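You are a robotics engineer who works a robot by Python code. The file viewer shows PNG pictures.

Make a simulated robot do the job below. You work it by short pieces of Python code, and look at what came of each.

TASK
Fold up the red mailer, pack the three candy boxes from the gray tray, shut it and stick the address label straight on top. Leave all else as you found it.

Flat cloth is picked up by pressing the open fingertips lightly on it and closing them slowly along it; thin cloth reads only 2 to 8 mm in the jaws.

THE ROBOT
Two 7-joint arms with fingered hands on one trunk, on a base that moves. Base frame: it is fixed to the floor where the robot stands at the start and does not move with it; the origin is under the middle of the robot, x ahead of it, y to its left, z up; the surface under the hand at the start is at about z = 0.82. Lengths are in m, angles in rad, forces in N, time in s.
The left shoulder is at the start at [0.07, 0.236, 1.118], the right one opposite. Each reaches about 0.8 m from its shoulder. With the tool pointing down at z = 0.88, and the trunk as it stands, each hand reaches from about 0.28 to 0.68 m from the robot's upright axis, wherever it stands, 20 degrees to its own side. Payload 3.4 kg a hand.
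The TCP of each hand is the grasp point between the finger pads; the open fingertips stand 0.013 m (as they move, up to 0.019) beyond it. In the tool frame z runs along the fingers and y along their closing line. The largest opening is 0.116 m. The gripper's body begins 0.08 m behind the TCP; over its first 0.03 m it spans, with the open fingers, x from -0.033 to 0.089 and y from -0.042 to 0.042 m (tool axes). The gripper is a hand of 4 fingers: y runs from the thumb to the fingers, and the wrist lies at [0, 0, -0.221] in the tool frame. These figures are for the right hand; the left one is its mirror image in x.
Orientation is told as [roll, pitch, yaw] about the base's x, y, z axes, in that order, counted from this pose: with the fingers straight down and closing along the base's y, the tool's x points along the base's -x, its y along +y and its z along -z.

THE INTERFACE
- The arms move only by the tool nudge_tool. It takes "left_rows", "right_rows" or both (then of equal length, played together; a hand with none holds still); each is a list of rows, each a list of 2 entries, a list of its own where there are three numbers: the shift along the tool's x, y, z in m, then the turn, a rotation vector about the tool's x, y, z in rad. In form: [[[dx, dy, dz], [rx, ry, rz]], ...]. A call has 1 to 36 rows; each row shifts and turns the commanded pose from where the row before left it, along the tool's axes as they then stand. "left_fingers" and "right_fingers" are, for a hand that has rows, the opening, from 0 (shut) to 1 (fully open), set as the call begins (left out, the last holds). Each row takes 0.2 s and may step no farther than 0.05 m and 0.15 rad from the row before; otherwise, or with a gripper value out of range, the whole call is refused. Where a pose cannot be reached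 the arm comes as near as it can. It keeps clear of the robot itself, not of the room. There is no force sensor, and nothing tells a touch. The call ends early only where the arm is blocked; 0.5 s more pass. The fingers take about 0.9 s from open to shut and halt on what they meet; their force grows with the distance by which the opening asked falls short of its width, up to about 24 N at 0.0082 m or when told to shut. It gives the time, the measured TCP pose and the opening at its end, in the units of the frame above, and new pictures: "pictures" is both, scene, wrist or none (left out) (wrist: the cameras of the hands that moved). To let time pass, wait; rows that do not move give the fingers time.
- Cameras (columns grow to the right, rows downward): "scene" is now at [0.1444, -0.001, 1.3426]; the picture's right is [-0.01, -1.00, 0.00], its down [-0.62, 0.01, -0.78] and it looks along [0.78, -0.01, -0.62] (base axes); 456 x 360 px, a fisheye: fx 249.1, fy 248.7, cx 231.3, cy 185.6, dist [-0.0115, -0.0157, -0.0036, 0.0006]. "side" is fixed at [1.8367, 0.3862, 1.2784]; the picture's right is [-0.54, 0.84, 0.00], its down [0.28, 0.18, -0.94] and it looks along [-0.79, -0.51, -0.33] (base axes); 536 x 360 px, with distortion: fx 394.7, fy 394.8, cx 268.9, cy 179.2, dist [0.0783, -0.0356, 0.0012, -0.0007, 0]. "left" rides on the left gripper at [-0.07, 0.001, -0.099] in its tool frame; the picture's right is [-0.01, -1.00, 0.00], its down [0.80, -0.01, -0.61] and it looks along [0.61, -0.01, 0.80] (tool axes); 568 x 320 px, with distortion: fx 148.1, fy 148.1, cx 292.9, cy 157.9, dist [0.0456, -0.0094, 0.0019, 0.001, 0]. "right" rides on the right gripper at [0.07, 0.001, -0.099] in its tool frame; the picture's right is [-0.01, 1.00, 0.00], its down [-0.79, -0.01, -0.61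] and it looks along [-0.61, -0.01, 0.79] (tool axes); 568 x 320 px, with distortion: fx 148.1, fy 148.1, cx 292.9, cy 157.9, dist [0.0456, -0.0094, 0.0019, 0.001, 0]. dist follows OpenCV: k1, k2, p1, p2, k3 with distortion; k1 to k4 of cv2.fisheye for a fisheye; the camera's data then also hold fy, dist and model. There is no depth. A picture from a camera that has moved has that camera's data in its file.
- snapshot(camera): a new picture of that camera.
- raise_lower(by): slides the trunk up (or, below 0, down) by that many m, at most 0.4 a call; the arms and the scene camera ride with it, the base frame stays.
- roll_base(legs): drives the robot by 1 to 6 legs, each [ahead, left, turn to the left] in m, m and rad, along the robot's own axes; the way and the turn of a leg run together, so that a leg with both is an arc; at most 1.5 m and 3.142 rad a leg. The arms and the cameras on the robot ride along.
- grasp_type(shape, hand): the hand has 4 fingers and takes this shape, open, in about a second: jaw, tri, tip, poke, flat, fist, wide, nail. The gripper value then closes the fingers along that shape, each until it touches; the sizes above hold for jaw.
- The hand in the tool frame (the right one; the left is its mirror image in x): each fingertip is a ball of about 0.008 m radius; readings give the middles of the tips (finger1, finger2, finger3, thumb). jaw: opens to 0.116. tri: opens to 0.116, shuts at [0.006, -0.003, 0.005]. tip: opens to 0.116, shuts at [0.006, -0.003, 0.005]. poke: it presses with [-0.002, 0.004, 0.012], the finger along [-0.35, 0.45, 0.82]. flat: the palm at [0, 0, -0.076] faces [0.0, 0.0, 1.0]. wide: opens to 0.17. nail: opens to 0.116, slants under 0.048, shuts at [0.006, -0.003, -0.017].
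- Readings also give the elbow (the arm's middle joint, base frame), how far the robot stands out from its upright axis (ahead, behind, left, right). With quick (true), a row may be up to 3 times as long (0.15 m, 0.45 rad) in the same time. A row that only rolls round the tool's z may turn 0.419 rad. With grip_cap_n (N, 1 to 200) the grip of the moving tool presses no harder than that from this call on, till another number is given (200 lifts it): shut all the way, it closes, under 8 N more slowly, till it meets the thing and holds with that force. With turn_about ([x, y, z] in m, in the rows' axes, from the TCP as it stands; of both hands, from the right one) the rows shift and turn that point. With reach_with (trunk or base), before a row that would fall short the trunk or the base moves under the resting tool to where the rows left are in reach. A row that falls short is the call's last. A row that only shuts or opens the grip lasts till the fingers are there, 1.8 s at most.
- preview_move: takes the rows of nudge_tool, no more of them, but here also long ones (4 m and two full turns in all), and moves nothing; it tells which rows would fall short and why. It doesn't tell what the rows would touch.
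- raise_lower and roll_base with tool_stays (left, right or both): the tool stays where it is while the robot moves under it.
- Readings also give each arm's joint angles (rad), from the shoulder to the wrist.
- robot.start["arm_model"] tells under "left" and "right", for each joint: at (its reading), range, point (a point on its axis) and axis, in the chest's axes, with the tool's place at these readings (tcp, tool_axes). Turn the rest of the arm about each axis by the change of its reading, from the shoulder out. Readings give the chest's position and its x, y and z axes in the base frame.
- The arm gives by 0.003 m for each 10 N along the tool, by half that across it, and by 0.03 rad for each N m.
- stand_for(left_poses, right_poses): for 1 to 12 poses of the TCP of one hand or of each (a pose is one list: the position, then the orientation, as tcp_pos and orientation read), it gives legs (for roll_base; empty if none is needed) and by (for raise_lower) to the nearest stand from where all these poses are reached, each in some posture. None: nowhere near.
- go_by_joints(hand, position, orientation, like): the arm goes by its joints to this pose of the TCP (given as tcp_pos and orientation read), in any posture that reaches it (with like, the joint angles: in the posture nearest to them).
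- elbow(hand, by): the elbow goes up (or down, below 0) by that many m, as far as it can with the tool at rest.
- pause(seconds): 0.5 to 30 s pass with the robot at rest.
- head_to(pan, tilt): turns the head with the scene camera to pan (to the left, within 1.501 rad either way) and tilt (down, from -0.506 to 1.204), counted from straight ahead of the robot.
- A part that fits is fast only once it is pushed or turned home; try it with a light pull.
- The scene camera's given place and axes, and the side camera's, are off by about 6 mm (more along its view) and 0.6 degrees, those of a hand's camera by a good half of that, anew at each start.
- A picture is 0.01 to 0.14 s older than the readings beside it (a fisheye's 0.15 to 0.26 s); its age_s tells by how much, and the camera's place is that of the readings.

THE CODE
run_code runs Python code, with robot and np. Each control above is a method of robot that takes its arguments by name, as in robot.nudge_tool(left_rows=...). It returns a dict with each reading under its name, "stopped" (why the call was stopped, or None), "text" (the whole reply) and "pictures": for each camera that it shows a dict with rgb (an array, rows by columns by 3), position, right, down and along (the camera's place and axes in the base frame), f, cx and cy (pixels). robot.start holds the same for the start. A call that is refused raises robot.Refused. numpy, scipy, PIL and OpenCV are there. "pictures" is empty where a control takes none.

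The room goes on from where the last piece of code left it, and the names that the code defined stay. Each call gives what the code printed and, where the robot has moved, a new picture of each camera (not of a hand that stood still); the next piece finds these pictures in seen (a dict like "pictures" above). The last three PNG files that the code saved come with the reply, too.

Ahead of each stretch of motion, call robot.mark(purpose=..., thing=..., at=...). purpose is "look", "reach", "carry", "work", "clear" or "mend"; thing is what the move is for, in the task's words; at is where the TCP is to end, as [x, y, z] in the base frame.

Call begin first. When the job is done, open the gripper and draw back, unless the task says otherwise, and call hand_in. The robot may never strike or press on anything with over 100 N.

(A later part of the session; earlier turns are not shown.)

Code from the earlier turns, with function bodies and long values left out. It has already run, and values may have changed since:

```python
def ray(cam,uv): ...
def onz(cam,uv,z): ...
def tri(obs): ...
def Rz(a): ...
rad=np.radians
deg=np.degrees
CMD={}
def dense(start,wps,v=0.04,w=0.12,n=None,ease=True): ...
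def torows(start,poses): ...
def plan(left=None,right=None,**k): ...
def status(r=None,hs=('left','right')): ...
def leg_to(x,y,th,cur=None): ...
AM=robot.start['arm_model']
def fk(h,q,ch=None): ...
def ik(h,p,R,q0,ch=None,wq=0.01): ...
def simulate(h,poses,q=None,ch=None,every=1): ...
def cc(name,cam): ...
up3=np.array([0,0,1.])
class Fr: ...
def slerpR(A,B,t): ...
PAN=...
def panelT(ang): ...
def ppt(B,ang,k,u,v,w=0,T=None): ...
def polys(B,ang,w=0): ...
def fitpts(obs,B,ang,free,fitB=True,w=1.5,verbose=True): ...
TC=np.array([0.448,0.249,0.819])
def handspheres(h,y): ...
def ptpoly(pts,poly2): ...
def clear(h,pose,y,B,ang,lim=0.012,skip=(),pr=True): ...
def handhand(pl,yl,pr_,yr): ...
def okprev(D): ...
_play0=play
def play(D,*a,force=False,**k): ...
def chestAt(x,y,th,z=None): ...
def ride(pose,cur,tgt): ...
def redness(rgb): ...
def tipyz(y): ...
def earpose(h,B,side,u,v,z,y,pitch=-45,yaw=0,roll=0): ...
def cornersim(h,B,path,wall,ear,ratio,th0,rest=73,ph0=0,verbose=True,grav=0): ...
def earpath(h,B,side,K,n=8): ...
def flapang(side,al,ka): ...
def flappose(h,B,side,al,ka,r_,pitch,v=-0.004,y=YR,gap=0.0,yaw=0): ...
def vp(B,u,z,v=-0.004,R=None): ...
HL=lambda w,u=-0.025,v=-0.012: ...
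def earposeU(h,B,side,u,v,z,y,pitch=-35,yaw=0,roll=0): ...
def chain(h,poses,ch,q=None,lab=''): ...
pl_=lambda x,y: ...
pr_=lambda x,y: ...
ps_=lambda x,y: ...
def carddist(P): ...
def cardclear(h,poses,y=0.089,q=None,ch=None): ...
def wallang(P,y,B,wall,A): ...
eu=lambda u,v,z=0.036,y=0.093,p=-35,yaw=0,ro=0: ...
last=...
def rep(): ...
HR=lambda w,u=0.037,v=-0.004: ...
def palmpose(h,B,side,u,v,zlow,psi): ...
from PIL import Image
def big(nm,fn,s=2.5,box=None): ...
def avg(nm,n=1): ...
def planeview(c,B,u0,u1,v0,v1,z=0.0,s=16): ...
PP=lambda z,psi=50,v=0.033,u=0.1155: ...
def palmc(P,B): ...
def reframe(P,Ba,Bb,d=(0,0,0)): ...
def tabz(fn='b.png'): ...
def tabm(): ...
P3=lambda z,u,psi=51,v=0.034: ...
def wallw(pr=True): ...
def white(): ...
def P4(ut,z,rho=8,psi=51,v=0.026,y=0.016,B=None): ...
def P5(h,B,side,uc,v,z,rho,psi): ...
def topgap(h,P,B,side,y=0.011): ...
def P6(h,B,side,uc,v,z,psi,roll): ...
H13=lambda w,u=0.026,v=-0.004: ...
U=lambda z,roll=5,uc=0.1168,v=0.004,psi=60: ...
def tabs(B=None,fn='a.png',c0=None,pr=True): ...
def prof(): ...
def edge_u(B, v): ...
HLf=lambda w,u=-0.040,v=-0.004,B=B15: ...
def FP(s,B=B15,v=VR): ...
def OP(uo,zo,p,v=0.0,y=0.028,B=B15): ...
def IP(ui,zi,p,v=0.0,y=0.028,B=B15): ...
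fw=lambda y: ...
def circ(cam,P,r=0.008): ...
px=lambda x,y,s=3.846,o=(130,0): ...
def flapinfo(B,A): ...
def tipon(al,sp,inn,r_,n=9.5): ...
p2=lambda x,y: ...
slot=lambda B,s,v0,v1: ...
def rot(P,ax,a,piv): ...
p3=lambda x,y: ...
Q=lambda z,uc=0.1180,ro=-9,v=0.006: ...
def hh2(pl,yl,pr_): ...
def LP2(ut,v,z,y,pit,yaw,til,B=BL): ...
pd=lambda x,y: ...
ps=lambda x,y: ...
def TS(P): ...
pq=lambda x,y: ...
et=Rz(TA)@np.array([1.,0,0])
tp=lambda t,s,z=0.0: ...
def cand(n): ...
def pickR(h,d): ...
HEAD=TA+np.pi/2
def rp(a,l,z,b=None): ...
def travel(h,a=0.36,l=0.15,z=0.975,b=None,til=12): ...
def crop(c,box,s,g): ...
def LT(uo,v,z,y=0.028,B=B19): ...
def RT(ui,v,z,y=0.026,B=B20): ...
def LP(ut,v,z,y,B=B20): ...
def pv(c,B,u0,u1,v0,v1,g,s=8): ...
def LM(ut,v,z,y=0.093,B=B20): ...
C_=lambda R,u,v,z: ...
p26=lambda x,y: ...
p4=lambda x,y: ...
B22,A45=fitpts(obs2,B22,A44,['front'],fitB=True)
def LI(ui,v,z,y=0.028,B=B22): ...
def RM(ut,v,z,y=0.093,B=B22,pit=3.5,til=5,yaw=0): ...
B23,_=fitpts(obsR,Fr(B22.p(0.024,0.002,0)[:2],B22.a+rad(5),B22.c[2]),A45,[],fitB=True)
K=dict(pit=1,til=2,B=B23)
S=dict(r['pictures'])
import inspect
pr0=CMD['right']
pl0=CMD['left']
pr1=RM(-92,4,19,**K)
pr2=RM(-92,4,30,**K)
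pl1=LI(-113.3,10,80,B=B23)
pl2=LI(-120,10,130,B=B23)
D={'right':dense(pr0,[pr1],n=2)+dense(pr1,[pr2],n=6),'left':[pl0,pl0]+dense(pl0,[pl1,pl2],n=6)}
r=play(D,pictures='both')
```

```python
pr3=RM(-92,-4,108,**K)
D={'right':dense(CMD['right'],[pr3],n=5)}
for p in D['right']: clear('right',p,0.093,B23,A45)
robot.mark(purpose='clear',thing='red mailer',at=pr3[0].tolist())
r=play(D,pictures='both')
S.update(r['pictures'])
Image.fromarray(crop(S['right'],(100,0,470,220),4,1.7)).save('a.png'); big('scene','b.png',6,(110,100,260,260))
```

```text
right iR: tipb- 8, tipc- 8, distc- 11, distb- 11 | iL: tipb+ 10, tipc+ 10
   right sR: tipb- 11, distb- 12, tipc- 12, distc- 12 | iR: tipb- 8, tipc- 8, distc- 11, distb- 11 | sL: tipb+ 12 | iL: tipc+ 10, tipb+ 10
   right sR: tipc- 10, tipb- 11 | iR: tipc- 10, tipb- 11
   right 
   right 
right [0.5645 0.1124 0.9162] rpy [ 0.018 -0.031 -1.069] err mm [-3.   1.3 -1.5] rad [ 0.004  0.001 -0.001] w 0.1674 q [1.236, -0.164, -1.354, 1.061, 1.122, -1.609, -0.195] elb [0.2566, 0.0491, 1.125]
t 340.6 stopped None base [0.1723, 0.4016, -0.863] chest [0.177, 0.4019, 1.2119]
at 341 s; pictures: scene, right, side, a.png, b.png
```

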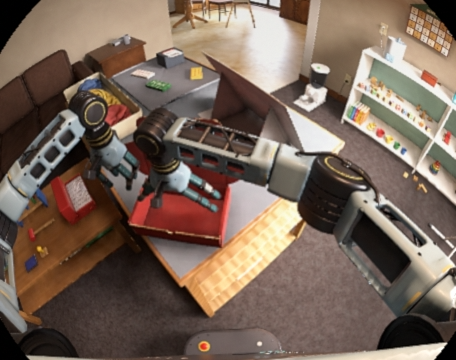

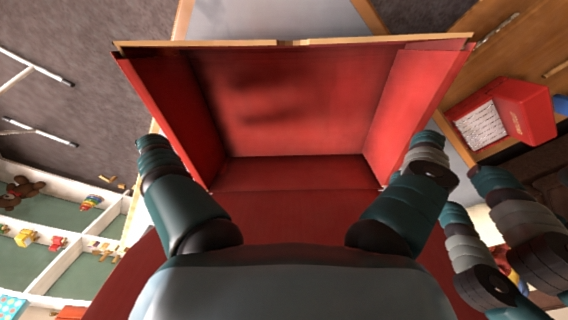

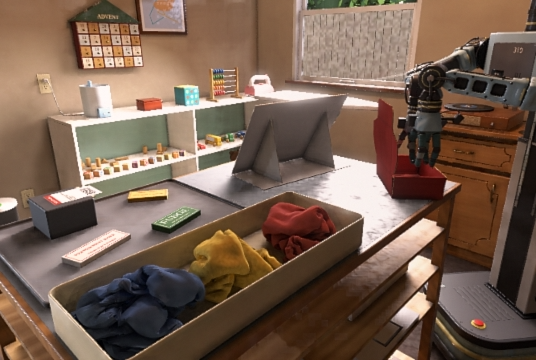

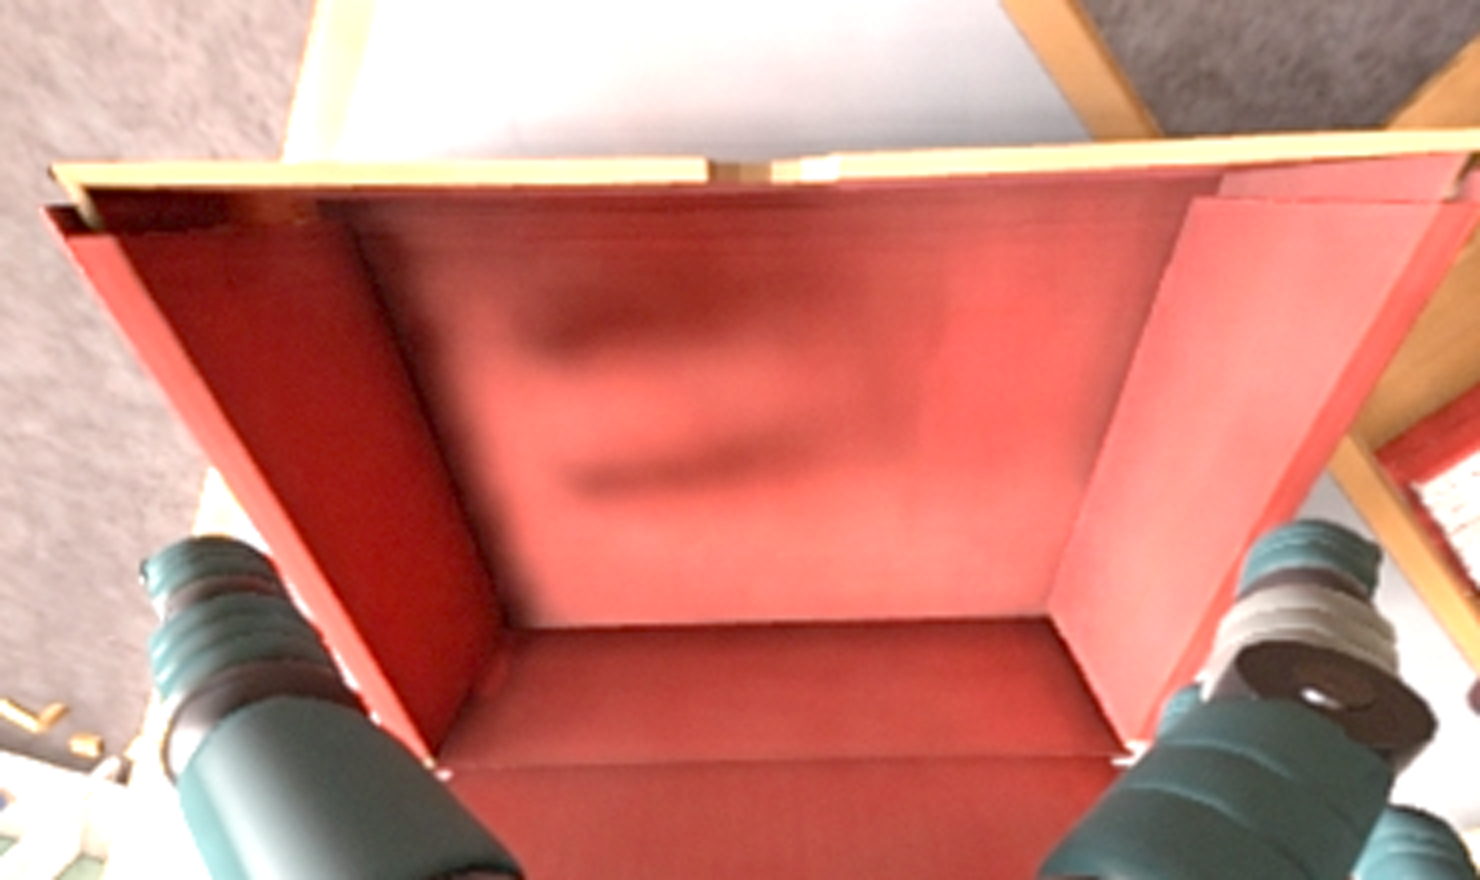

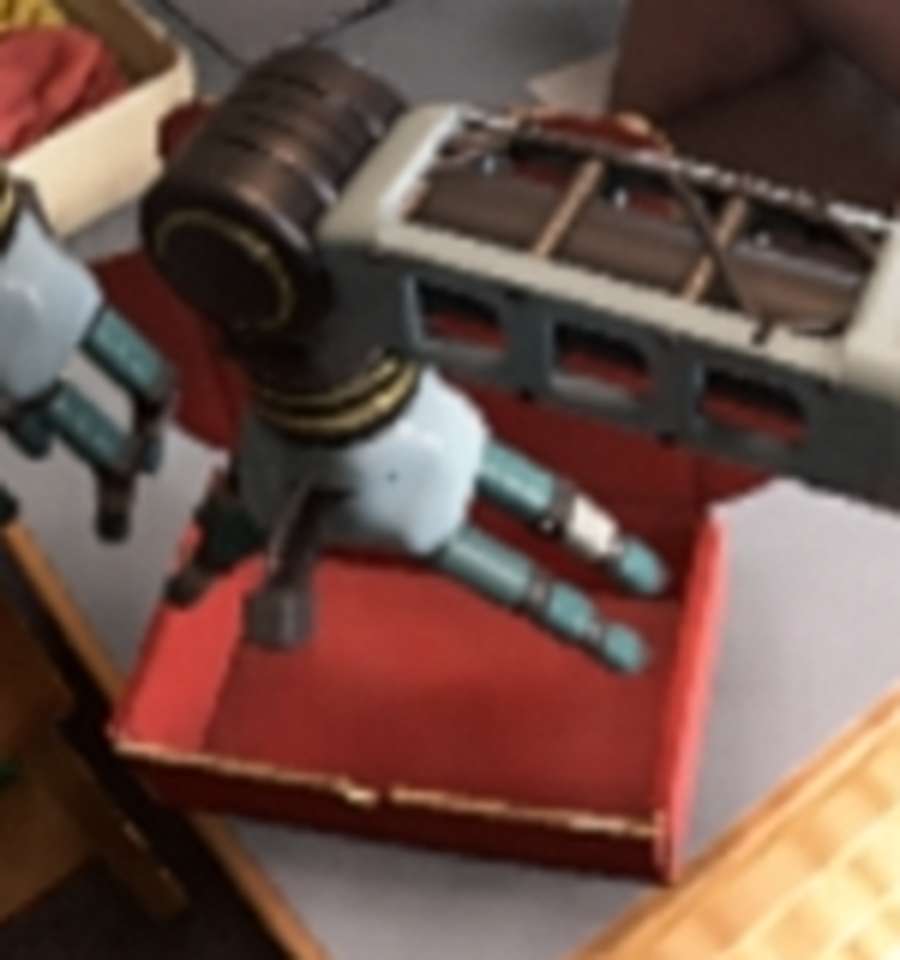

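```python
S['seatR']=S['right']; S['seatScene']=S['scene']
print([ (k,np.round(v['position'],2).tolist(),np.round(v['along'],2).tolist()) for k,v in S.items() if v['rgb'].shape[1]==456])
print({k:v for k,v in last.items() if k not in ('pictures','text')})
print(AM['left']['range'],AM['right']['range'])
big('side','a.png',5,(340,0,536,200))
```

```text
[('scene', [0.26, 0.3, 1.41], [0.37, -0.48, -0.8]), ('seatScene', [0.26, 0.3, 1.41], [0.37, -0.48, -0.8])]
{'stopped': None, 'time_s': 340.6, 'left_tcp_pos': [0.7035, 0.1736, 0.9543], 'left_orientation': [0.0, 0.001, 2.068], 'left_gripper_width': 0.0389, 'left_shape': 'wide', 'left_fingertips': [[-0.0192, 0.0275, 0.0049], [0.0189, 0.0288, 0.0053], [0.0193, -0.0281, 0.0051], [-0.018, -0.0271, 0.0049]], 'left_joint angles': [1.154, 0.829, -1.107, 1.592, 1.29, -1.716, -1.1], 'left_elbow': [0.6629, 0.4758, 1.138], 'right_tcp_pos': [0.5645, 0.1124, 0.9162], 'right_orientation': [0.018, -0.031, -1.069], 'right_gripper_width': 0.1674, 'right_shape': 'wide', 'right_fingertips': [[0.0193, 0.0912, -0.0118], [-0.0187, 0.091, -0.0109], [-0.0184, -0.0941, -0.0133], [0.0185, -0.0952, -0.014]], 'right_joint angles': [1.236, -0.164, -1.354, 1.061, 1.122, -1.609, -0.195], 'right_elbow': [0.2566, 0.0491, 1.125], "right joints allow a turn about the tool's z of": [3.316, -2.793], 'trunk travel left (down, up)': [-0.715, 0.225], 'robot x, y, heading': [0.1723, 0.4016, -0.863], 'stands out': [0.567, 0.263, 0.497, 0.295], 'chest position': [0.177, 0.4019, 1.2119], 'chest axes': [[0.6467, -0.7628, -0.0032], [0.7628, 0.6467, -0.0015], [0.0032, -0.0015, 1.0]], 'head pan, tilt': [-0.051, 0.918]}
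[[-1.15192, 2.96706], [-0.40143, 2.56563], [-2.56563, 2.56563], [0.03491, 2.51327], [-2.86234, 2.86234], [-2.00713, 2.00713], [-3.00197, 3.00197]] [[-1.15192, 2.96706], [-0.40143, 2.56563], [-2.56563, 2.56563], [0.03491, 2.51327], [-2.86234, 2.86234], [-2.00713, 2.00713], [-3.00197, 3.00197]]
at 341 s; pictures: a.png
```

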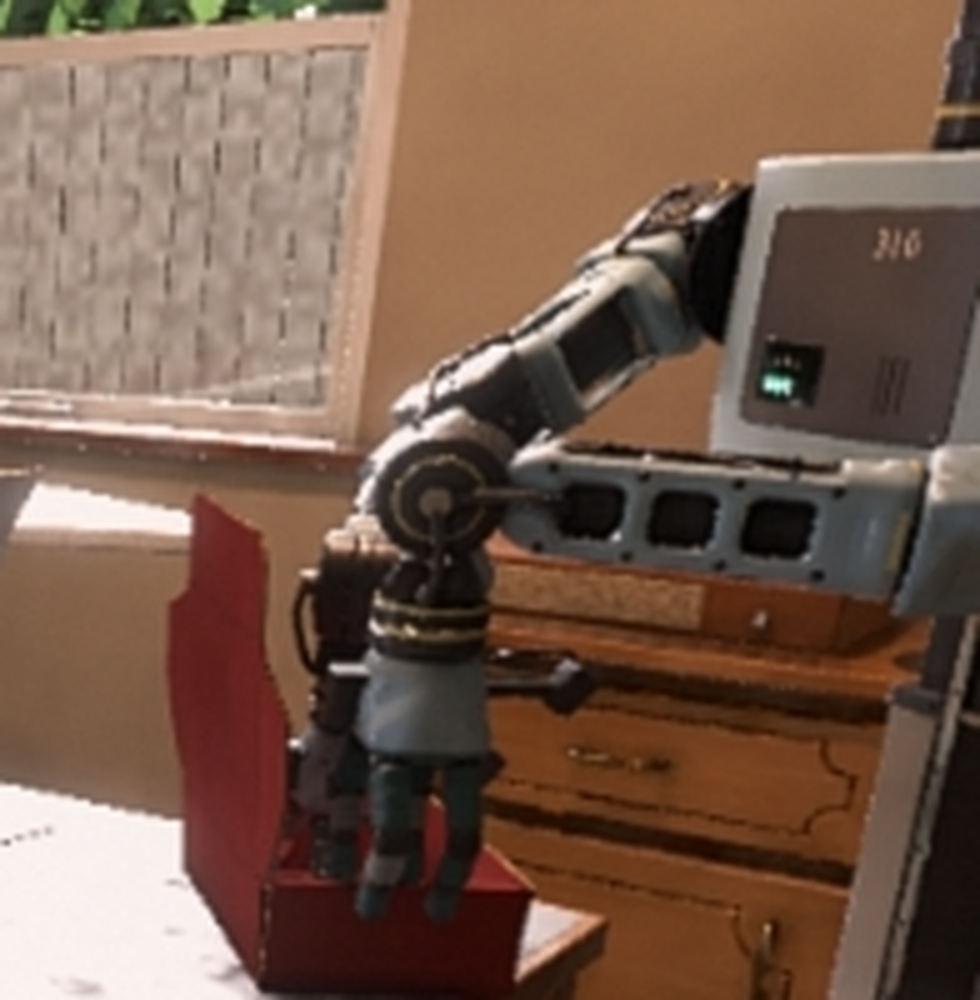

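```python
def ont(cam,uv,t):
    d=ray(cam,uv)[0]; o=cam['position']; k=(t-(o-TC)@et)/(d@et); return o+k*d
for px in [(340+700/5,660/5),(340+700/5,570/5),(340+500/5,540/5)]:
    print(TS(ont(S['side'],px,-0.97)),TS(ont(S['side'],px,-1.15)))
def bp(t,s,hd): p=tp(t,s); return (float(p[0]),float(p[1]),float(hd))
def armspheres(h,q,ch,y=0.05):
    p,R,pts=fk(h,q,ch); sp=handspheres(h,y)
    C=[p+R@np.array(s[1]) for s in sp]; r=[s[2] for s in sp]
    for t in np.linspace(0,1,8):
        C.append(pts[1]*(1-t)+pts[3]*t); r.append(0.06)
        C.append(pts[3]*(1-t)+pts[5]*t); r.append(0.06-0.012*t)
    return np.array(C),np.array(r)
def legpath(cur,leg,n=12):
    out=[]
    for f in np.linspace(0,1,n+1)[1:]:
        a=leg[2]*f; w=np.array(leg[:2])*f
        V=np.eye(2) if abs(a)<1e-6 else np.array([[np.sin(a),-(1-np.cos(a))],[1-np.cos(a),np.sin(a)]])/a
        d=Rz(cur[2])[:2,:2]@(V@w); out.append((cur[0]+d[0],cur[1]+d[1],cur[2]+a))
    return out
def boxdist(C,B,ang):
    T=panelT(ang); Cb=B.inv(C); return np.min([ptpoly((Cb-T[k][1])@T[k][0],PAN[k][3]) for k in PAN],axis=0)
def tabledist2(P):
    t=TS(np.c_[P,np.zeros(len(P))]); dx=np.maximum(np.maximum(-t[:,0],t[:,0]-1.17),0); dy=np.maximum(np.maximum(-t[:,1],t[:,1]-0.75),0); return np.hypot(dx,dy)
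def routecheck(cur,wps,qs,z,B=B23,ang=A45,y=0.05):
    legs=[]
    for w in wps:
        L=leg_to(*w,cur=cur); legs.append(L); res=[]
        for b in legpath(cur,L):
            ch=chestAt(*b,z); Cs=[armspheres(h,qs[h],ch,y) for h in qs]; C=np.concatenate([c[0] for c in Cs]); r=np.concatenate([c[1] for c in Cs])
            foot=np.array([rp(a,l,0,b)[:2] for a,l in [(0.24,0),(0.24,0.12),(0.24,-0.12),(0.225,0.24),(0.225,-0.24),(0,0.27),(0,-0.27),(-0.225,0.24),(-0.225,-0.24),(-0.263,0),(0.11,0.27),(0.11,-0.27),(-0.11,0.27),(-0.11,-0.27)]])
            res.append([(carddist(C)-r).min(),(boxdist(C,B,ang)-r).min(),tabledist2(foot).min(),(TS(C)[:,0]-r).min(),TS(np.c_[foot,np.zeros(len(foot))])[:,0].min()])
        print(np.round(L,2),'card, box, table, min t arms, min t base',np.min(res,axis=0).round(3)); cur=w
    return legs
TL=travel('left',0.36,0.15); TR=travel('right',0.36,0.15)
D=plan(left=[(CMD['left'][0]-B23.v*0.05+up3*0.02,slerpR(CMD['left'][1],TL[1],0.3)),TL],right=[(CMD['right'][0]-B23.v*0.04+up3*0.04,slerpR(CMD['right'][1],TR[1],0.3)),TR])
qs={h:simulate(h,D[h],every=3) for h in D}
for i in range(len(D['left'])):
    print(i,handhand(D['left'][i],0.07,D['right'][i],0.09),end=''); clear('left',D['left'][i],0.06,B23,A45,0.03,pr=True); clear('right',D['right'][i],0.08,B23,A45,0.03)
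print(okprev(D))
WP=[bp(-0.46,0.25,rad(-100)),bp(-0.46,0.70,rad(-100)),bp(0.04,1.20,rad(-10)),bp(0.74,1.16,HEAD),bp(0.74,1.02,HEAD)]
print(HEAD)
routecheck(last['robot x, y, heading'],WP,qs,1.212)
```

```text
[-0.97   0.238  0.813] [-1.15   0.287  0.777]
[-0.97   0.254  0.907] [-1.15   0.304  0.878]
[-0.97   0.461  0.918] [-1.15   0.527  0.89 ]
0 [0.701 0.181 0.962] q [ 1.16  0.85 -1.09  1.62  1.3  -1.73 -1.08] elb [0.666 0.483 1.14 ] wr [0.7   0.183 1.183] e 0.0000 0.000
3 [0.671 0.217 0.977] q [ 1.1   1.03 -1.05  1.92  1.33 -1.7  -0.89] elb [0.667 0.531 1.147] wr [0.661 0.23  1.198] e 0.0000 0.000
6 [0.624 0.223 0.977] q [ 1.07  1.06 -1.05  2.13  1.3  -1.68 -0.67] elb [0.665 0.54  1.144] wr [0.606 0.245 1.196] e 0.0000 0.000
9 [0.559 0.225 0.976] q [ 1.05  0.99 -1.08  2.33  1.22 -1.72 -0.37] elb [0.664 0.525 1.134] wr [0.534 0.256 1.194] e 0.0000 0.000
11 [0.52  0.226 0.975] q [ 1.04  0.91 -1.12  2.42  1.16 -1.78 -0.2 ] elb [0.662 0.503 1.123] wr [0.49  0.261 1.192] e 0.0000 0.000
0 [0.563 0.124 0.931] q [ 1.26 -0.17 -1.35  1.1   1.13 -1.64 -0.17] elb [0.261 0.052 1.134] wr [0.555 0.131 1.152] e 0.0000 0.000
3 [0.521 0.145 0.964] q [ 1.27 -0.04 -1.34  1.47  1.13 -1.75 -0.04] elb [0.239 0.024 1.133] wr [0.505 0.164 1.184] e 0.0000 0.000
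6 [0.451 0.131 0.971] q [ 1.23  0.2  -1.33  1.86  1.14 -1.82  0.04] elb [ 0.188 -0.018  1.124] wr [0.429 0.156 1.19 ] e 0.0000 0.000
9 [0.352 0.079 0.975] q [ 1.18  0.61 -1.28  2.26  1.16 -1.81 -0.02] elb [ 0.082 -0.061  1.125] wr [0.325 0.11  1.192] e 0.0000 0.000
11 [0.292 0.031 0.975] q [ 1.14  0.95 -1.22  2.42  1.2  -1.71 -0.2 ] elb [-0.009 -0.064  1.142] wr [0.262 0.066 1.192] e 0.0000 0.000
0 (0.0, 'distc+', 'distb+')   left 
   right 
1 (-0.006, 'distc+', 'distb+')   left 
   right 
2 (-0.001, 'distc+', 'distb+')   left 
   right 
3 (-0.001, 'tipc+', 'tipb+')   left 
   right 
4 (0.001, 'distc+', 'tipb+')   left 
   right 
5 (0.009, 'distc+', 'tipb+')   left 
   right 
6 (0.021, 'distc+', 'tipb+')   left 
   right 
7 (0.036, 'distc+', 'tipb+')   left 
   right 
8 (0.056, 'distc+', 'tipb+')   left 
   right 
9 (0.08, 'tipb+', 'tipb+')   left 
   right 
10 (0.108, 'tipb+', 'tipb+')   left 
   right 
11 (0.125, 'tipb+', 'tipb+')   left 
   right 
True
1.392772743091475
[ 0.26 -0.31 -0.88] card, box, table, min t arms, min t base [-0.013 -0.02   0.    -0.962 -0.73 ]
[ 0.45 -0.    0.  ] card, box, table, min t arms, min t base [ 0.09   0.218  0.19  -0.962 -0.73 ]
[ 0.79 -0.    1.57] card, box, table, min t arms, min t base [ 0.232  0.473  0.166 -0.923 -0.738]
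[ 0.58 -0.52  1.57] card, box, table, min t arms, min t base [ 0.212  0.481  0.17   0.068 -0.169]
[0.14 0.   0.  ] card, box, table, min t arms, min t base [0.111 0.499 0.03  0.245 0.47 ]
at 341 s; pictures: scene, side
```

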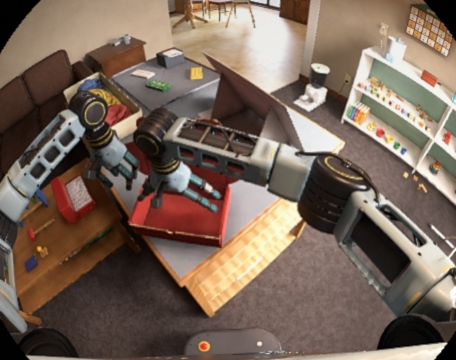

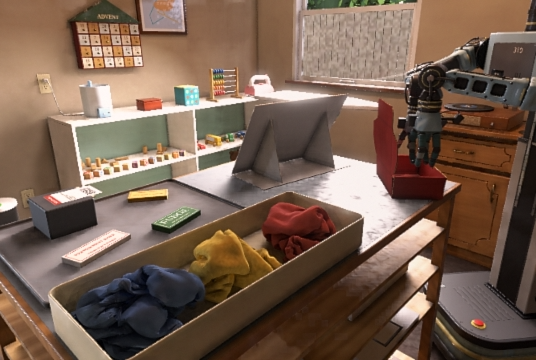

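```python
for w0 in [bp(-0.52,-0.05,rad(-75)),bp(-0.53,0.0,rad(-85)),bp(-0.52,-0.12,rad(-70)),bp(-0.55,0.05,rad(-90))]:
    WP=[w0,bp(-0.52,0.70,rad(-100)),bp(0.0,1.20,rad(-10)),bp(0.74,1.14,HEAD)]
    print(np.round(w0,2)); routecheck(last['robot x, y, heading'],WP[:2],qs,1.212,y=0.08)
print([handhand(D['left'][i],0.028,D['right'][i],0.093)[0] for i in range(len(D['left']))])
```

```text
[-0.05  0.39 -1.31]
[-0.1  -0.21 -0.45] card, box, table, min t arms, min t base [ 0.241  0.085  0.061 -0.88  -0.833]
[ 0.74 -0.17 -0.44] card, box, table, min t arms, min t base [ 0.015  0.075  0.189 -1.022 -0.817]
[-0.07  0.34 -1.48]
[-0.04 -0.25 -0.62] card, box, table, min t arms, min t base [ 0.238  0.081  0.048 -0.955 -0.821]
[ 0.7  -0.08 -0.26] card, box, table, min t arms, min t base [ 0.047  0.104  0.22  -1.022 -0.811]
[-0.04  0.46 -1.22]
[-0.16 -0.16 -0.36] card, box, table, min t arms, min t base [ 0.245  0.087  0.066 -0.844 -0.841]
[ 0.8  -0.22 -0.52] card, box, table, min t arms, min t base [-1.000e-03  5.700e-02  1.690e-01 -1.022e+00 -8.210e-01]
[-0.1   0.3  -1.57]
[ 0.   -0.3  -0.71] card, box, table, min t arms, min t base [ 0.186  0.078  0.039 -1.004 -0.835]
[ 0.65 -0.03 -0.17] card, box, table, min t arms, min t base [ 0.078  0.129  0.241 -1.022 -0.827]
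[0.013, 0.006, 0.015, 0.018, 0.022, 0.029, 0.039, 0.052, 0.071, 0.094, 0.122, 0.139]
at 341 s; pictures: none, as the robot has not moved
```

```python
D=plan(left=[(CMD['left'][0]-B23.v*0.045-B23.u*0.02+up3*0.02,slerpR(CMD['left'][1],TL[1],0.3)),TL],right=[(CMD['right'][0]-B23.v*0.04+B23.u*0.03+up3*0.04,slerpR(CMD['right'][1],TR[1],0.3)),TR])
print([handhand(D['left'][i],0.028,D['right'][i],0.093)[0] for i in range(len(D['left']))])
print([min(list(clear(h,p,0.093 if h=='right' else 0.028,B23,A45,0.04,pr=False).values())+[40]) for h in D for p in D[h]])
WP=[bp(-0.53,0.0,rad(-88)),bp(-0.50,0.68,rad(-100)),bp(0.0,1.18,rad(-10)),bp(0.62,1.18,rad(55)),bp(0.80,1.03,HEAD)]
legs=routecheck(last['robot x, y, heading'],WP,qs,1.212,y=0.08)
robot.mark(purpose='clear',thing='red mailer',at=TR[0].tolist())
r=play(D,pictures='scene'); S['afterfold']=r['pictures']['scene']
big('afterfold','a.png',6,(110,100,260,260))
```

```text
[0.026, 0.044, 0.06, 0.073, 0.085, 0.095, 0.105, 0.117, 0.131, 0.139]
[40, 40, 40, 40, 40, 40, 40, 40, 40, 40, 40, 40, 40, 40, 40, 40, 40, 40, 40, 40]
[-0.04 -0.26 -0.67] card, box, table, min t arms, min t base [ 0.23   0.079  0.045 -0.973 -0.817]
[ 0.68 -0.04 -0.21] card, box, table, min t arms, min t base [ 0.049  0.107  0.216 -1.002 -0.808]
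[ 0.79 -0.    1.57] card, box, table, min t arms, min t base [ 0.222  0.44   0.16  -0.963 -0.778]
[ 0.55 -0.35  1.13] card, box, table, min t arms, min t base [ 0.2    0.448  0.125  0.033 -0.214]
[ 0.19 -0.14  0.43] card, box, table, min t arms, min t base [0.142 0.51  0.04  0.268 0.329]
left [0.5174 0.2269 0.9732] rpy [-0.004  0.208  2.275] err mm [-2.9  1.3 -1.8] rad [ 0.004 -0.002 -0.003] w 0.0389 q [1.007, 0.911, -1.122, 2.435, 1.126, -1.778, -0.201] elb [0.6587, 0.5041, 1.1204]
right [0.288  0.0317 0.9722] rpy [ 0.    -0.203 -0.868] err mm [-4.4  1.2 -2.8] rad [ 0.005  0.004 -0.005] w 0.1686 q [1.175, 0.972, -1.285, 2.433, 1.189, -1.67, -0.176] elb [-0.0124, -0.0669, 1.1486]
t 343.3 stopped None base [0.1723, 0.4016, -0.863] chest [0.1765, 0.3999, 1.2139]
at 343 s; pictures: scene, right, left, side, a.png
```

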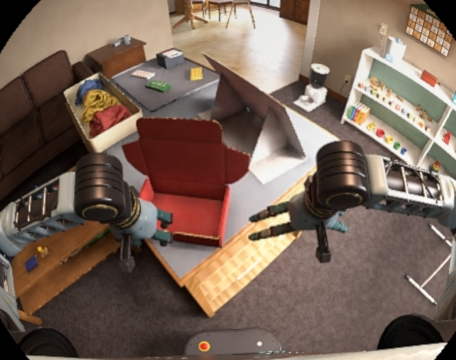

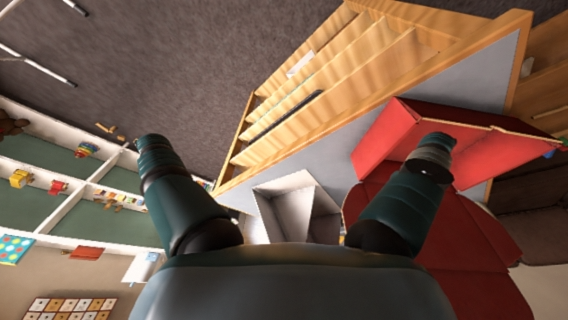

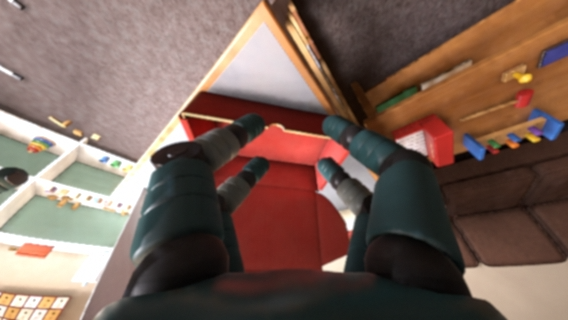

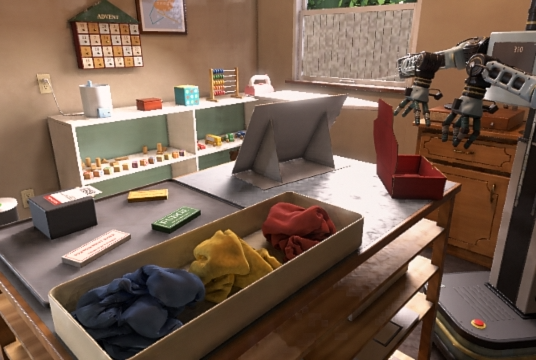

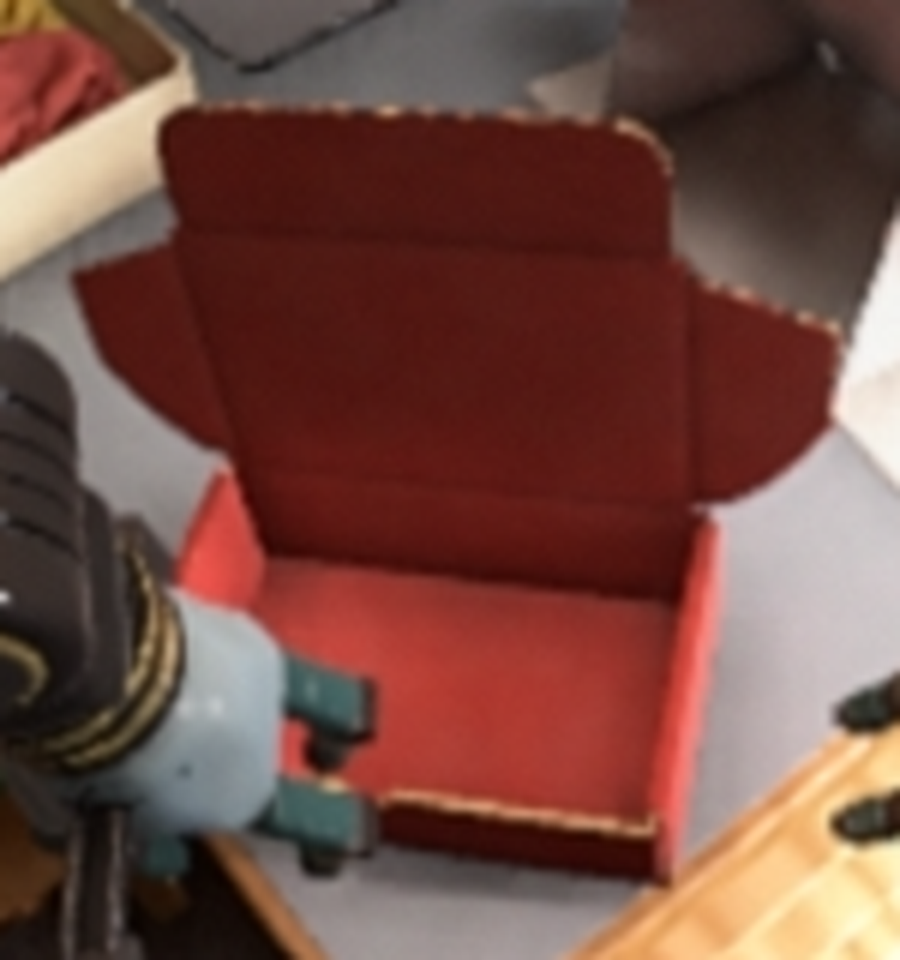

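```python
c=S['afterfold']
print(TS(onz(c,[(406,277),(434,303),(440,226),(420,286)],0.03)))
qs={h:np.array(last[h+'_joint angles']) for h in ('left','right')}
WP=[bp(-0.54,0.0,rad(-89)),bp(-0.51,0.68,rad(-100)),bp(-0.01,1.18,rad(-10))]
legs=routecheck(last['robot x, y, heading'],WP,qs,1.212,y=0.08)
big('afterfold','a.png',3)
```

```text
[[-0.779  1.038  0.03 ]
 [-1.123  1.04   0.03 ]
 [-0.897  1.685  0.03 ]
 [-0.926  1.063  0.03 ]]
[-0.04 -0.26 -0.69] card, box, table, min t arms, min t base [ 0.231  0.074  0.046 -0.992 -0.826]
[ 0.68 -0.04 -0.19] card, box, table, min t arms, min t base [ 0.06   0.112  0.228 -1.016 -0.818]
[ 0.79 -0.    1.57] card, box, table, min t arms, min t base [ 0.22   0.433  0.16  -0.977 -0.788]
at 343 s; pictures: a.png
```

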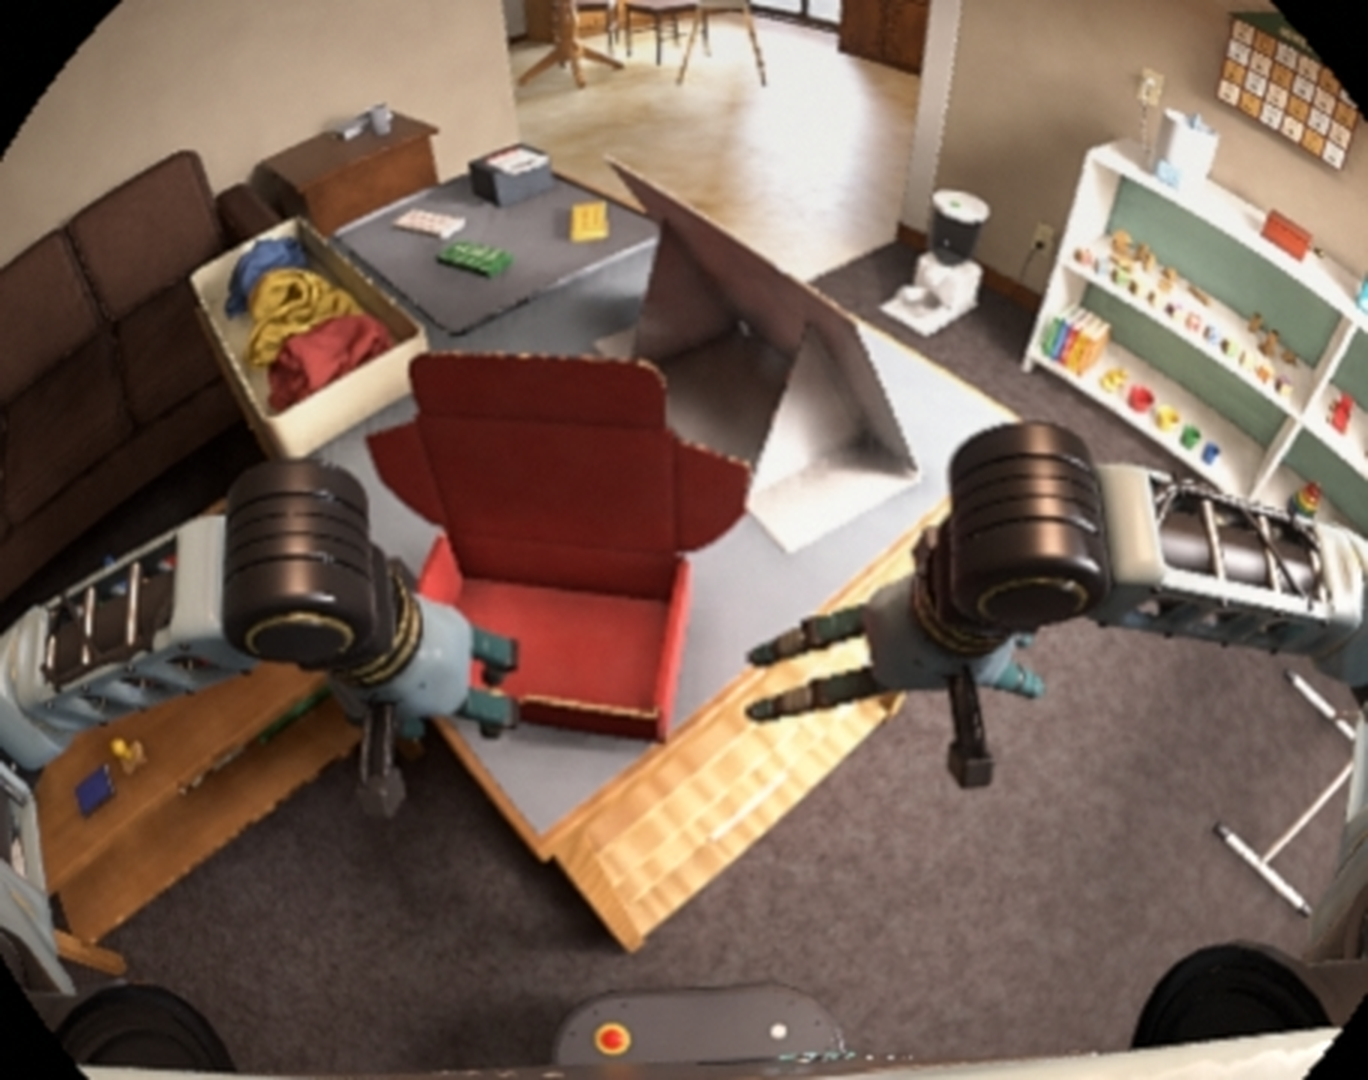

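```python
for px in [(374,106),(340,98),(300,93),(258,76)]: print(TS(ont(S['side'],px,-0.95)))
WP=[bp(-0.54,0.0,rad(-89)),bp(-0.51,0.62,rad(-100)),bp(0.01,1.14,rad(-10))]
legs=routecheck(last['robot x, y, heading'],WP,qs,1.212,y=0.08)
def rolls(legs,**k):
    global last
    cur=list(last['robot x, y, heading']); last=robot.roll_base(legs=[[float(x) for x in L] for L in legs],**k); new=last['robot x, y, heading']
    if last['stopped']: print('STOPPED',last['stopped'],last['text'][:400])
    for h in ('left','right'): CMD[h]=ride(CMD[h],cur,new)
    status(); print('t,s',TS(np.r_[new[:2],0]),'hd',deg(new[2])); return last
robot.mark(purpose='reach',thing='candy boxes',at=[1.171,-0.322,0.90])
r=rolls(legs); S['drive1']=r['pictures']['scene']; big('drive1','a.png',3)
```

```text
[-0.95   0.856  0.893]
[-0.95   1.111  0.921]
[-0.95   1.454  0.926]
[-0.95   1.882  1.022]
[-0.04 -0.26 -0.69] card, box, table, min t arms, min t base [ 0.231  0.074  0.046 -0.992 -0.826]
[ 0.62 -0.03 -0.19] card, box, table, min t arms, min t base [ 0.064  0.113  0.23  -1.016 -0.818]
[ 0.82 -0.    1.57] card, box, table, min t arms, min t base [ 0.184  0.404  0.12  -0.977 -0.788]
left [ 0.621  -0.8025  0.9723] rpy [-1.000e-03  2.080e-01  2.947e+00] err mm [-4.6 -2.3 -2.7] rad [ 0.001  0.001 -0.002] w 0.0389 q [1.007, 0.913, -1.121, 2.438, 1.127, -1.778, -0.199] elb [0.5539, -0.4945, 1.118]
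right [ 0.5639 -1.0968  0.9726] rpy [ 0.004 -0.205 -0.194] err mm [-4.5 -2.2 -2.4] rad [ 0.005  0.004 -0.001] w 0.1686 q [1.175, 0.974, -1.283, 2.436, 1.189, -1.67, -0.176] elb [0.3846, -1.3629, 1.1486]
t 353.7 stopped None base [0.2436, -0.8787, -0.192] chest [0.2444, -0.8803, 1.2143]
t,s [-1.000e-03  1.146e+00  0.000e+00] hd -11.000789666511807
at 354 s; pictures: scene, right, left, side, a.png
```

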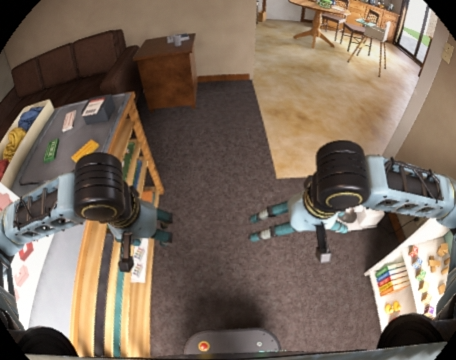

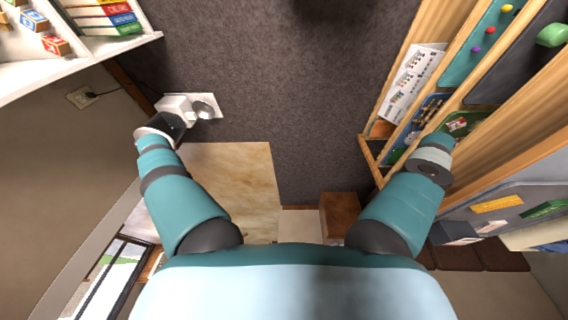

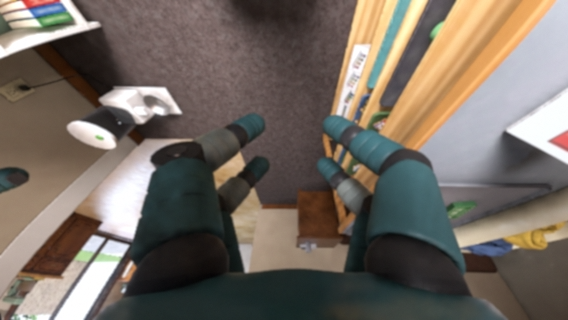

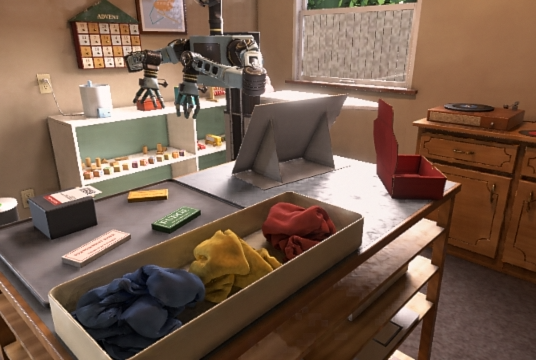

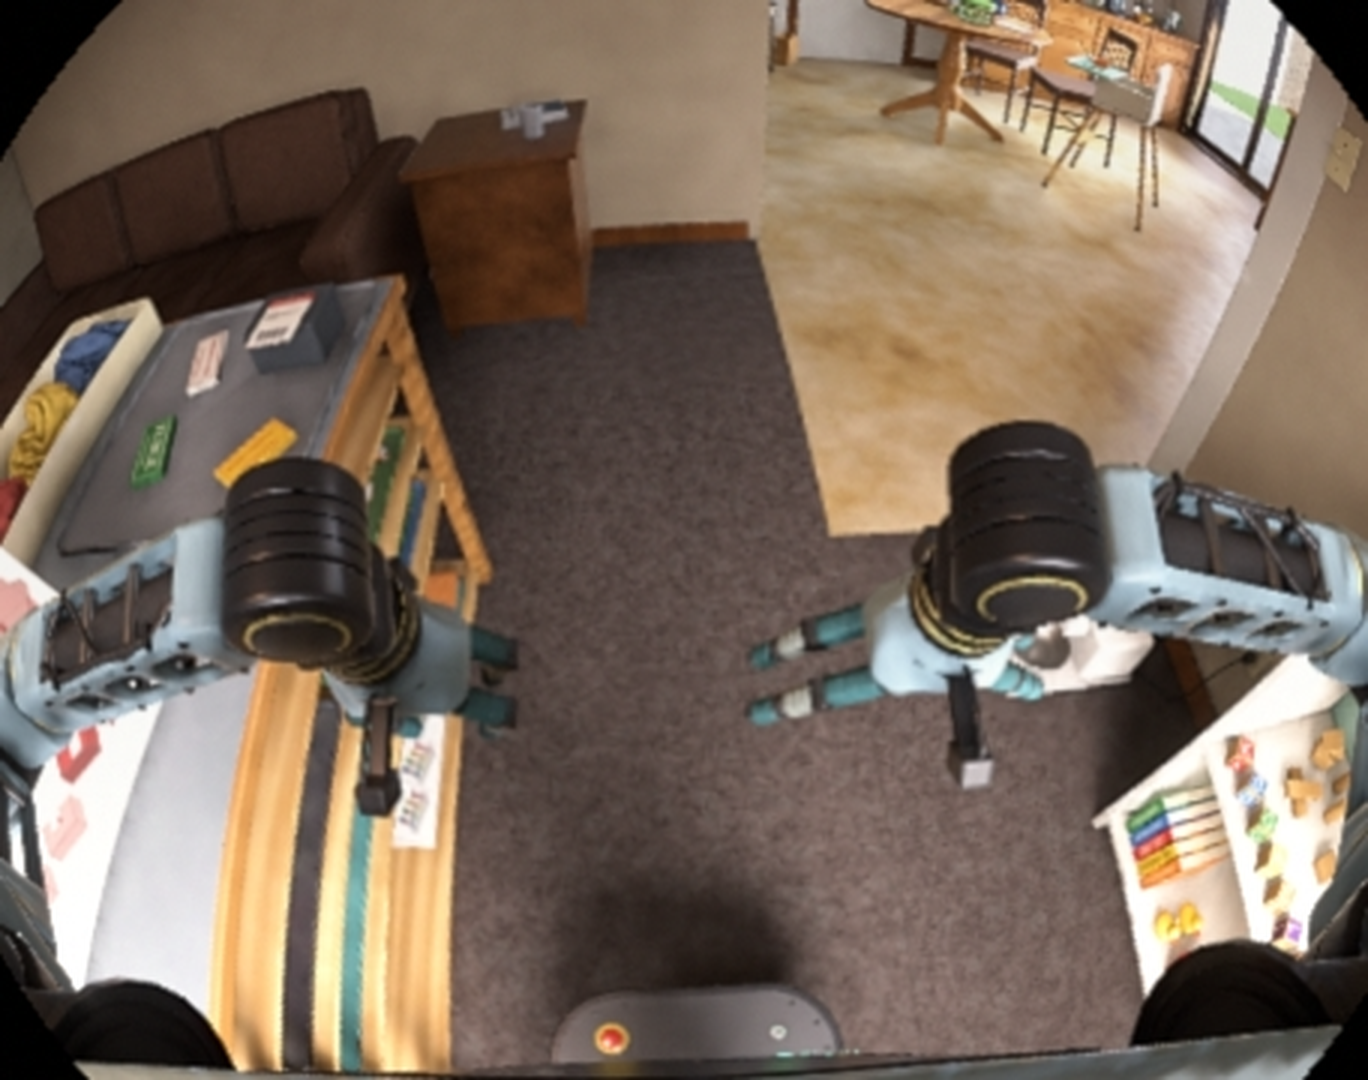

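```python
c=S['drive1']
print(TS(onz(c,[(161.5,193.5)],0.0)),TS(onz(c,[(134,92.5),(75,300),(81,300)],0.82)))
for z in (0.05,0.1,0.15): print(z,TS(onz(c,[(151.5,320),(154,240),(145.5,282)],z)).tolist())
for n in ('green','white','yel'): print(n,TS(cand(n)[0]),deg(np.arctan2(*cand(n)[1][1::-1])),cand(n)[2:])
for t0 in (0.74,0.80,0.85):
    b=bp(t0,1.03,HEAD); ch=chestAt(*b,1.212); print('t0',t0)
    for h,n,z in (('right','green',0.835),('right','white',0.835),('left','yel',0.835)):
        cc_,d,L,W=cand(n); p=np.r_[cc_[:2],z]; R=pickR(h,d); q,e,er=ik(h,p,R,qs[h],ch); pts=fk(h,q,ch)[2]; C,r_=armspheres(h,q,ch,0.085)
        print('  ',h,n,q.round(2),round(e,4),round(er,3),'sw',np.linalg.norm(pts[5]-pts[1]).round(3),'elb',TS(pts[3]),'card',(carddist(C)-r_).min().round(3))
```

```text
[[1.159 0.721 0.   ]] [[1.178 0.746 0.82 ]
 [0.222 0.742 0.82 ]
 [0.225 0.763 0.82 ]]
0.05 [[0.273, 0.729, 0.05], [0.77, 0.719, 0.05], [0.498, 0.685, 0.05]]
0.1 [[0.268, 0.745, 0.1], [0.747, 0.735, 0.1], [0.485, 0.702, 0.1]]
0.15 [[0.263, 0.761, 0.15], [0.723, 0.751, 0.15], [0.471, 0.719, 0.15]]
green [0.813 0.433 0.841] -174.3739487493575 (np.float64(0.12471563500767696), np.float64(0.05340338011820425))
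white [1.014 0.446 0.839] -173.43241487727846 (np.float64(0.1392525973322298), np.float64(0.05351536775006568))
yel [0.773 0.637 0.839] 134.88265056134 (np.float64(0.11261512984470524), np.float64(0.0583504878080225))
t0 0.74
   right green [ 1.23 -0.02 -1.35  0.52  1.21 -1.38 -1.31] 0.0001 0.0 sw 0.573 elb [0.942 0.702 1.123] card 0.289
   right white [ 1.16  0.56 -1.32  0.96  1.27 -1.4  -1.48] 0.0 0.0 sw 0.538 elb [1.099 0.732 1.117] card 0.485
   left yel [ 1.01  0.18 -1.44  1.58  1.02 -1.59 -0.83] 0.0 0.0 sw 0.448 elb [0.482 0.727 1.066] card 0.144
t0 0.8
   right green [ 1.26 -0.28 -1.34  0.2   1.2  -1.31 -1.35] 0.006 0.032 sw 0.58 elb [0.933 0.716 1.137] card 0.293
   right white [ 1.17  0.46 -1.34  0.97  1.25 -1.41 -1.37] 0.0 0.0 sw 0.537 elb [1.132 0.721 1.114] card 0.485
   left yel [ 0.99  0.39 -1.42  1.75  1.03 -1.58 -0.87] 0.0 0.0 sw 0.415 elb [0.486 0.738 1.067] card 0.154
t0 0.85
   right green [ 1.25 -0.36 -1.37  0.2   1.2  -1.26 -1.28] 0.0158 0.083 sw 0.58 elb [0.964 0.725 1.138] card 0.302
   right white [ 1.18  0.35 -1.36  0.93  1.23 -1.41 -1.29] 0.0 0.0 sw 0.542 elb [1.152 0.712 1.113] card 0.485
   left yel [ 0.96  0.56 -1.39  1.86  1.04 -1.57 -0.93] 0.0 0.0 sw 0.392 elb [0.493 0.755 1.073] card 0.169
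at 354 s; pictures: none, as the robot has not moved
```

```python
WP=[bp(0.56,1.16,rad(55)),bp(0.73,1.02,HEAD)]
legs=routecheck(last['robot x, y, heading'],WP,qs,1.212,y=0.08)
r=rolls(legs); S['tray1']=r['pictures']['scene']; big('tray1','a.png',3)
for c in ['side','left','right']: S['tray1'+c]=robot.snapshot(camera=c)['pictures'][c]
```

```text
[ 0.49 -0.33  1.15] card, box, table, min t arms, min t base [ 0.156  0.416  0.105  0.03  -0.221]
[ 0.17 -0.14  0.43] card, box, table, min t arms, min t base [0.091 0.469 0.03  0.205 0.268]
left [ 0.903  -0.5085  0.9736] rpy [ 1.000e-03  2.090e-01 -1.748e+00] err mm [-0.8 -6.2 -1.4] rad [-0.001 -0.001 -0.002] w 0.0389 q [1.007, 0.913, -1.121, 2.435, 1.126, -1.778, -0.201] elb [0.5984, -0.5751, 1.1218]
right [ 1.1986 -0.561   0.9726] rpy [ 0.004 -0.207  1.391] err mm [-0.5 -6.2 -2.4] rad [-0.002  0.004 -0.003] w 0.1686 q [1.175, 0.972, -1.283, 2.433, 1.189, -1.669, -0.178] elb [1.4664, -0.7339, 1.1494]
t 359.1 stopped None base [0.9885, -0.883, 1.395] chest [0.986, -0.884, 1.2134]
t,s [0.732 1.018 0.   ] hd 79.92761242074984
at 359 s; pictures: scene, right, left, side, a.png
```

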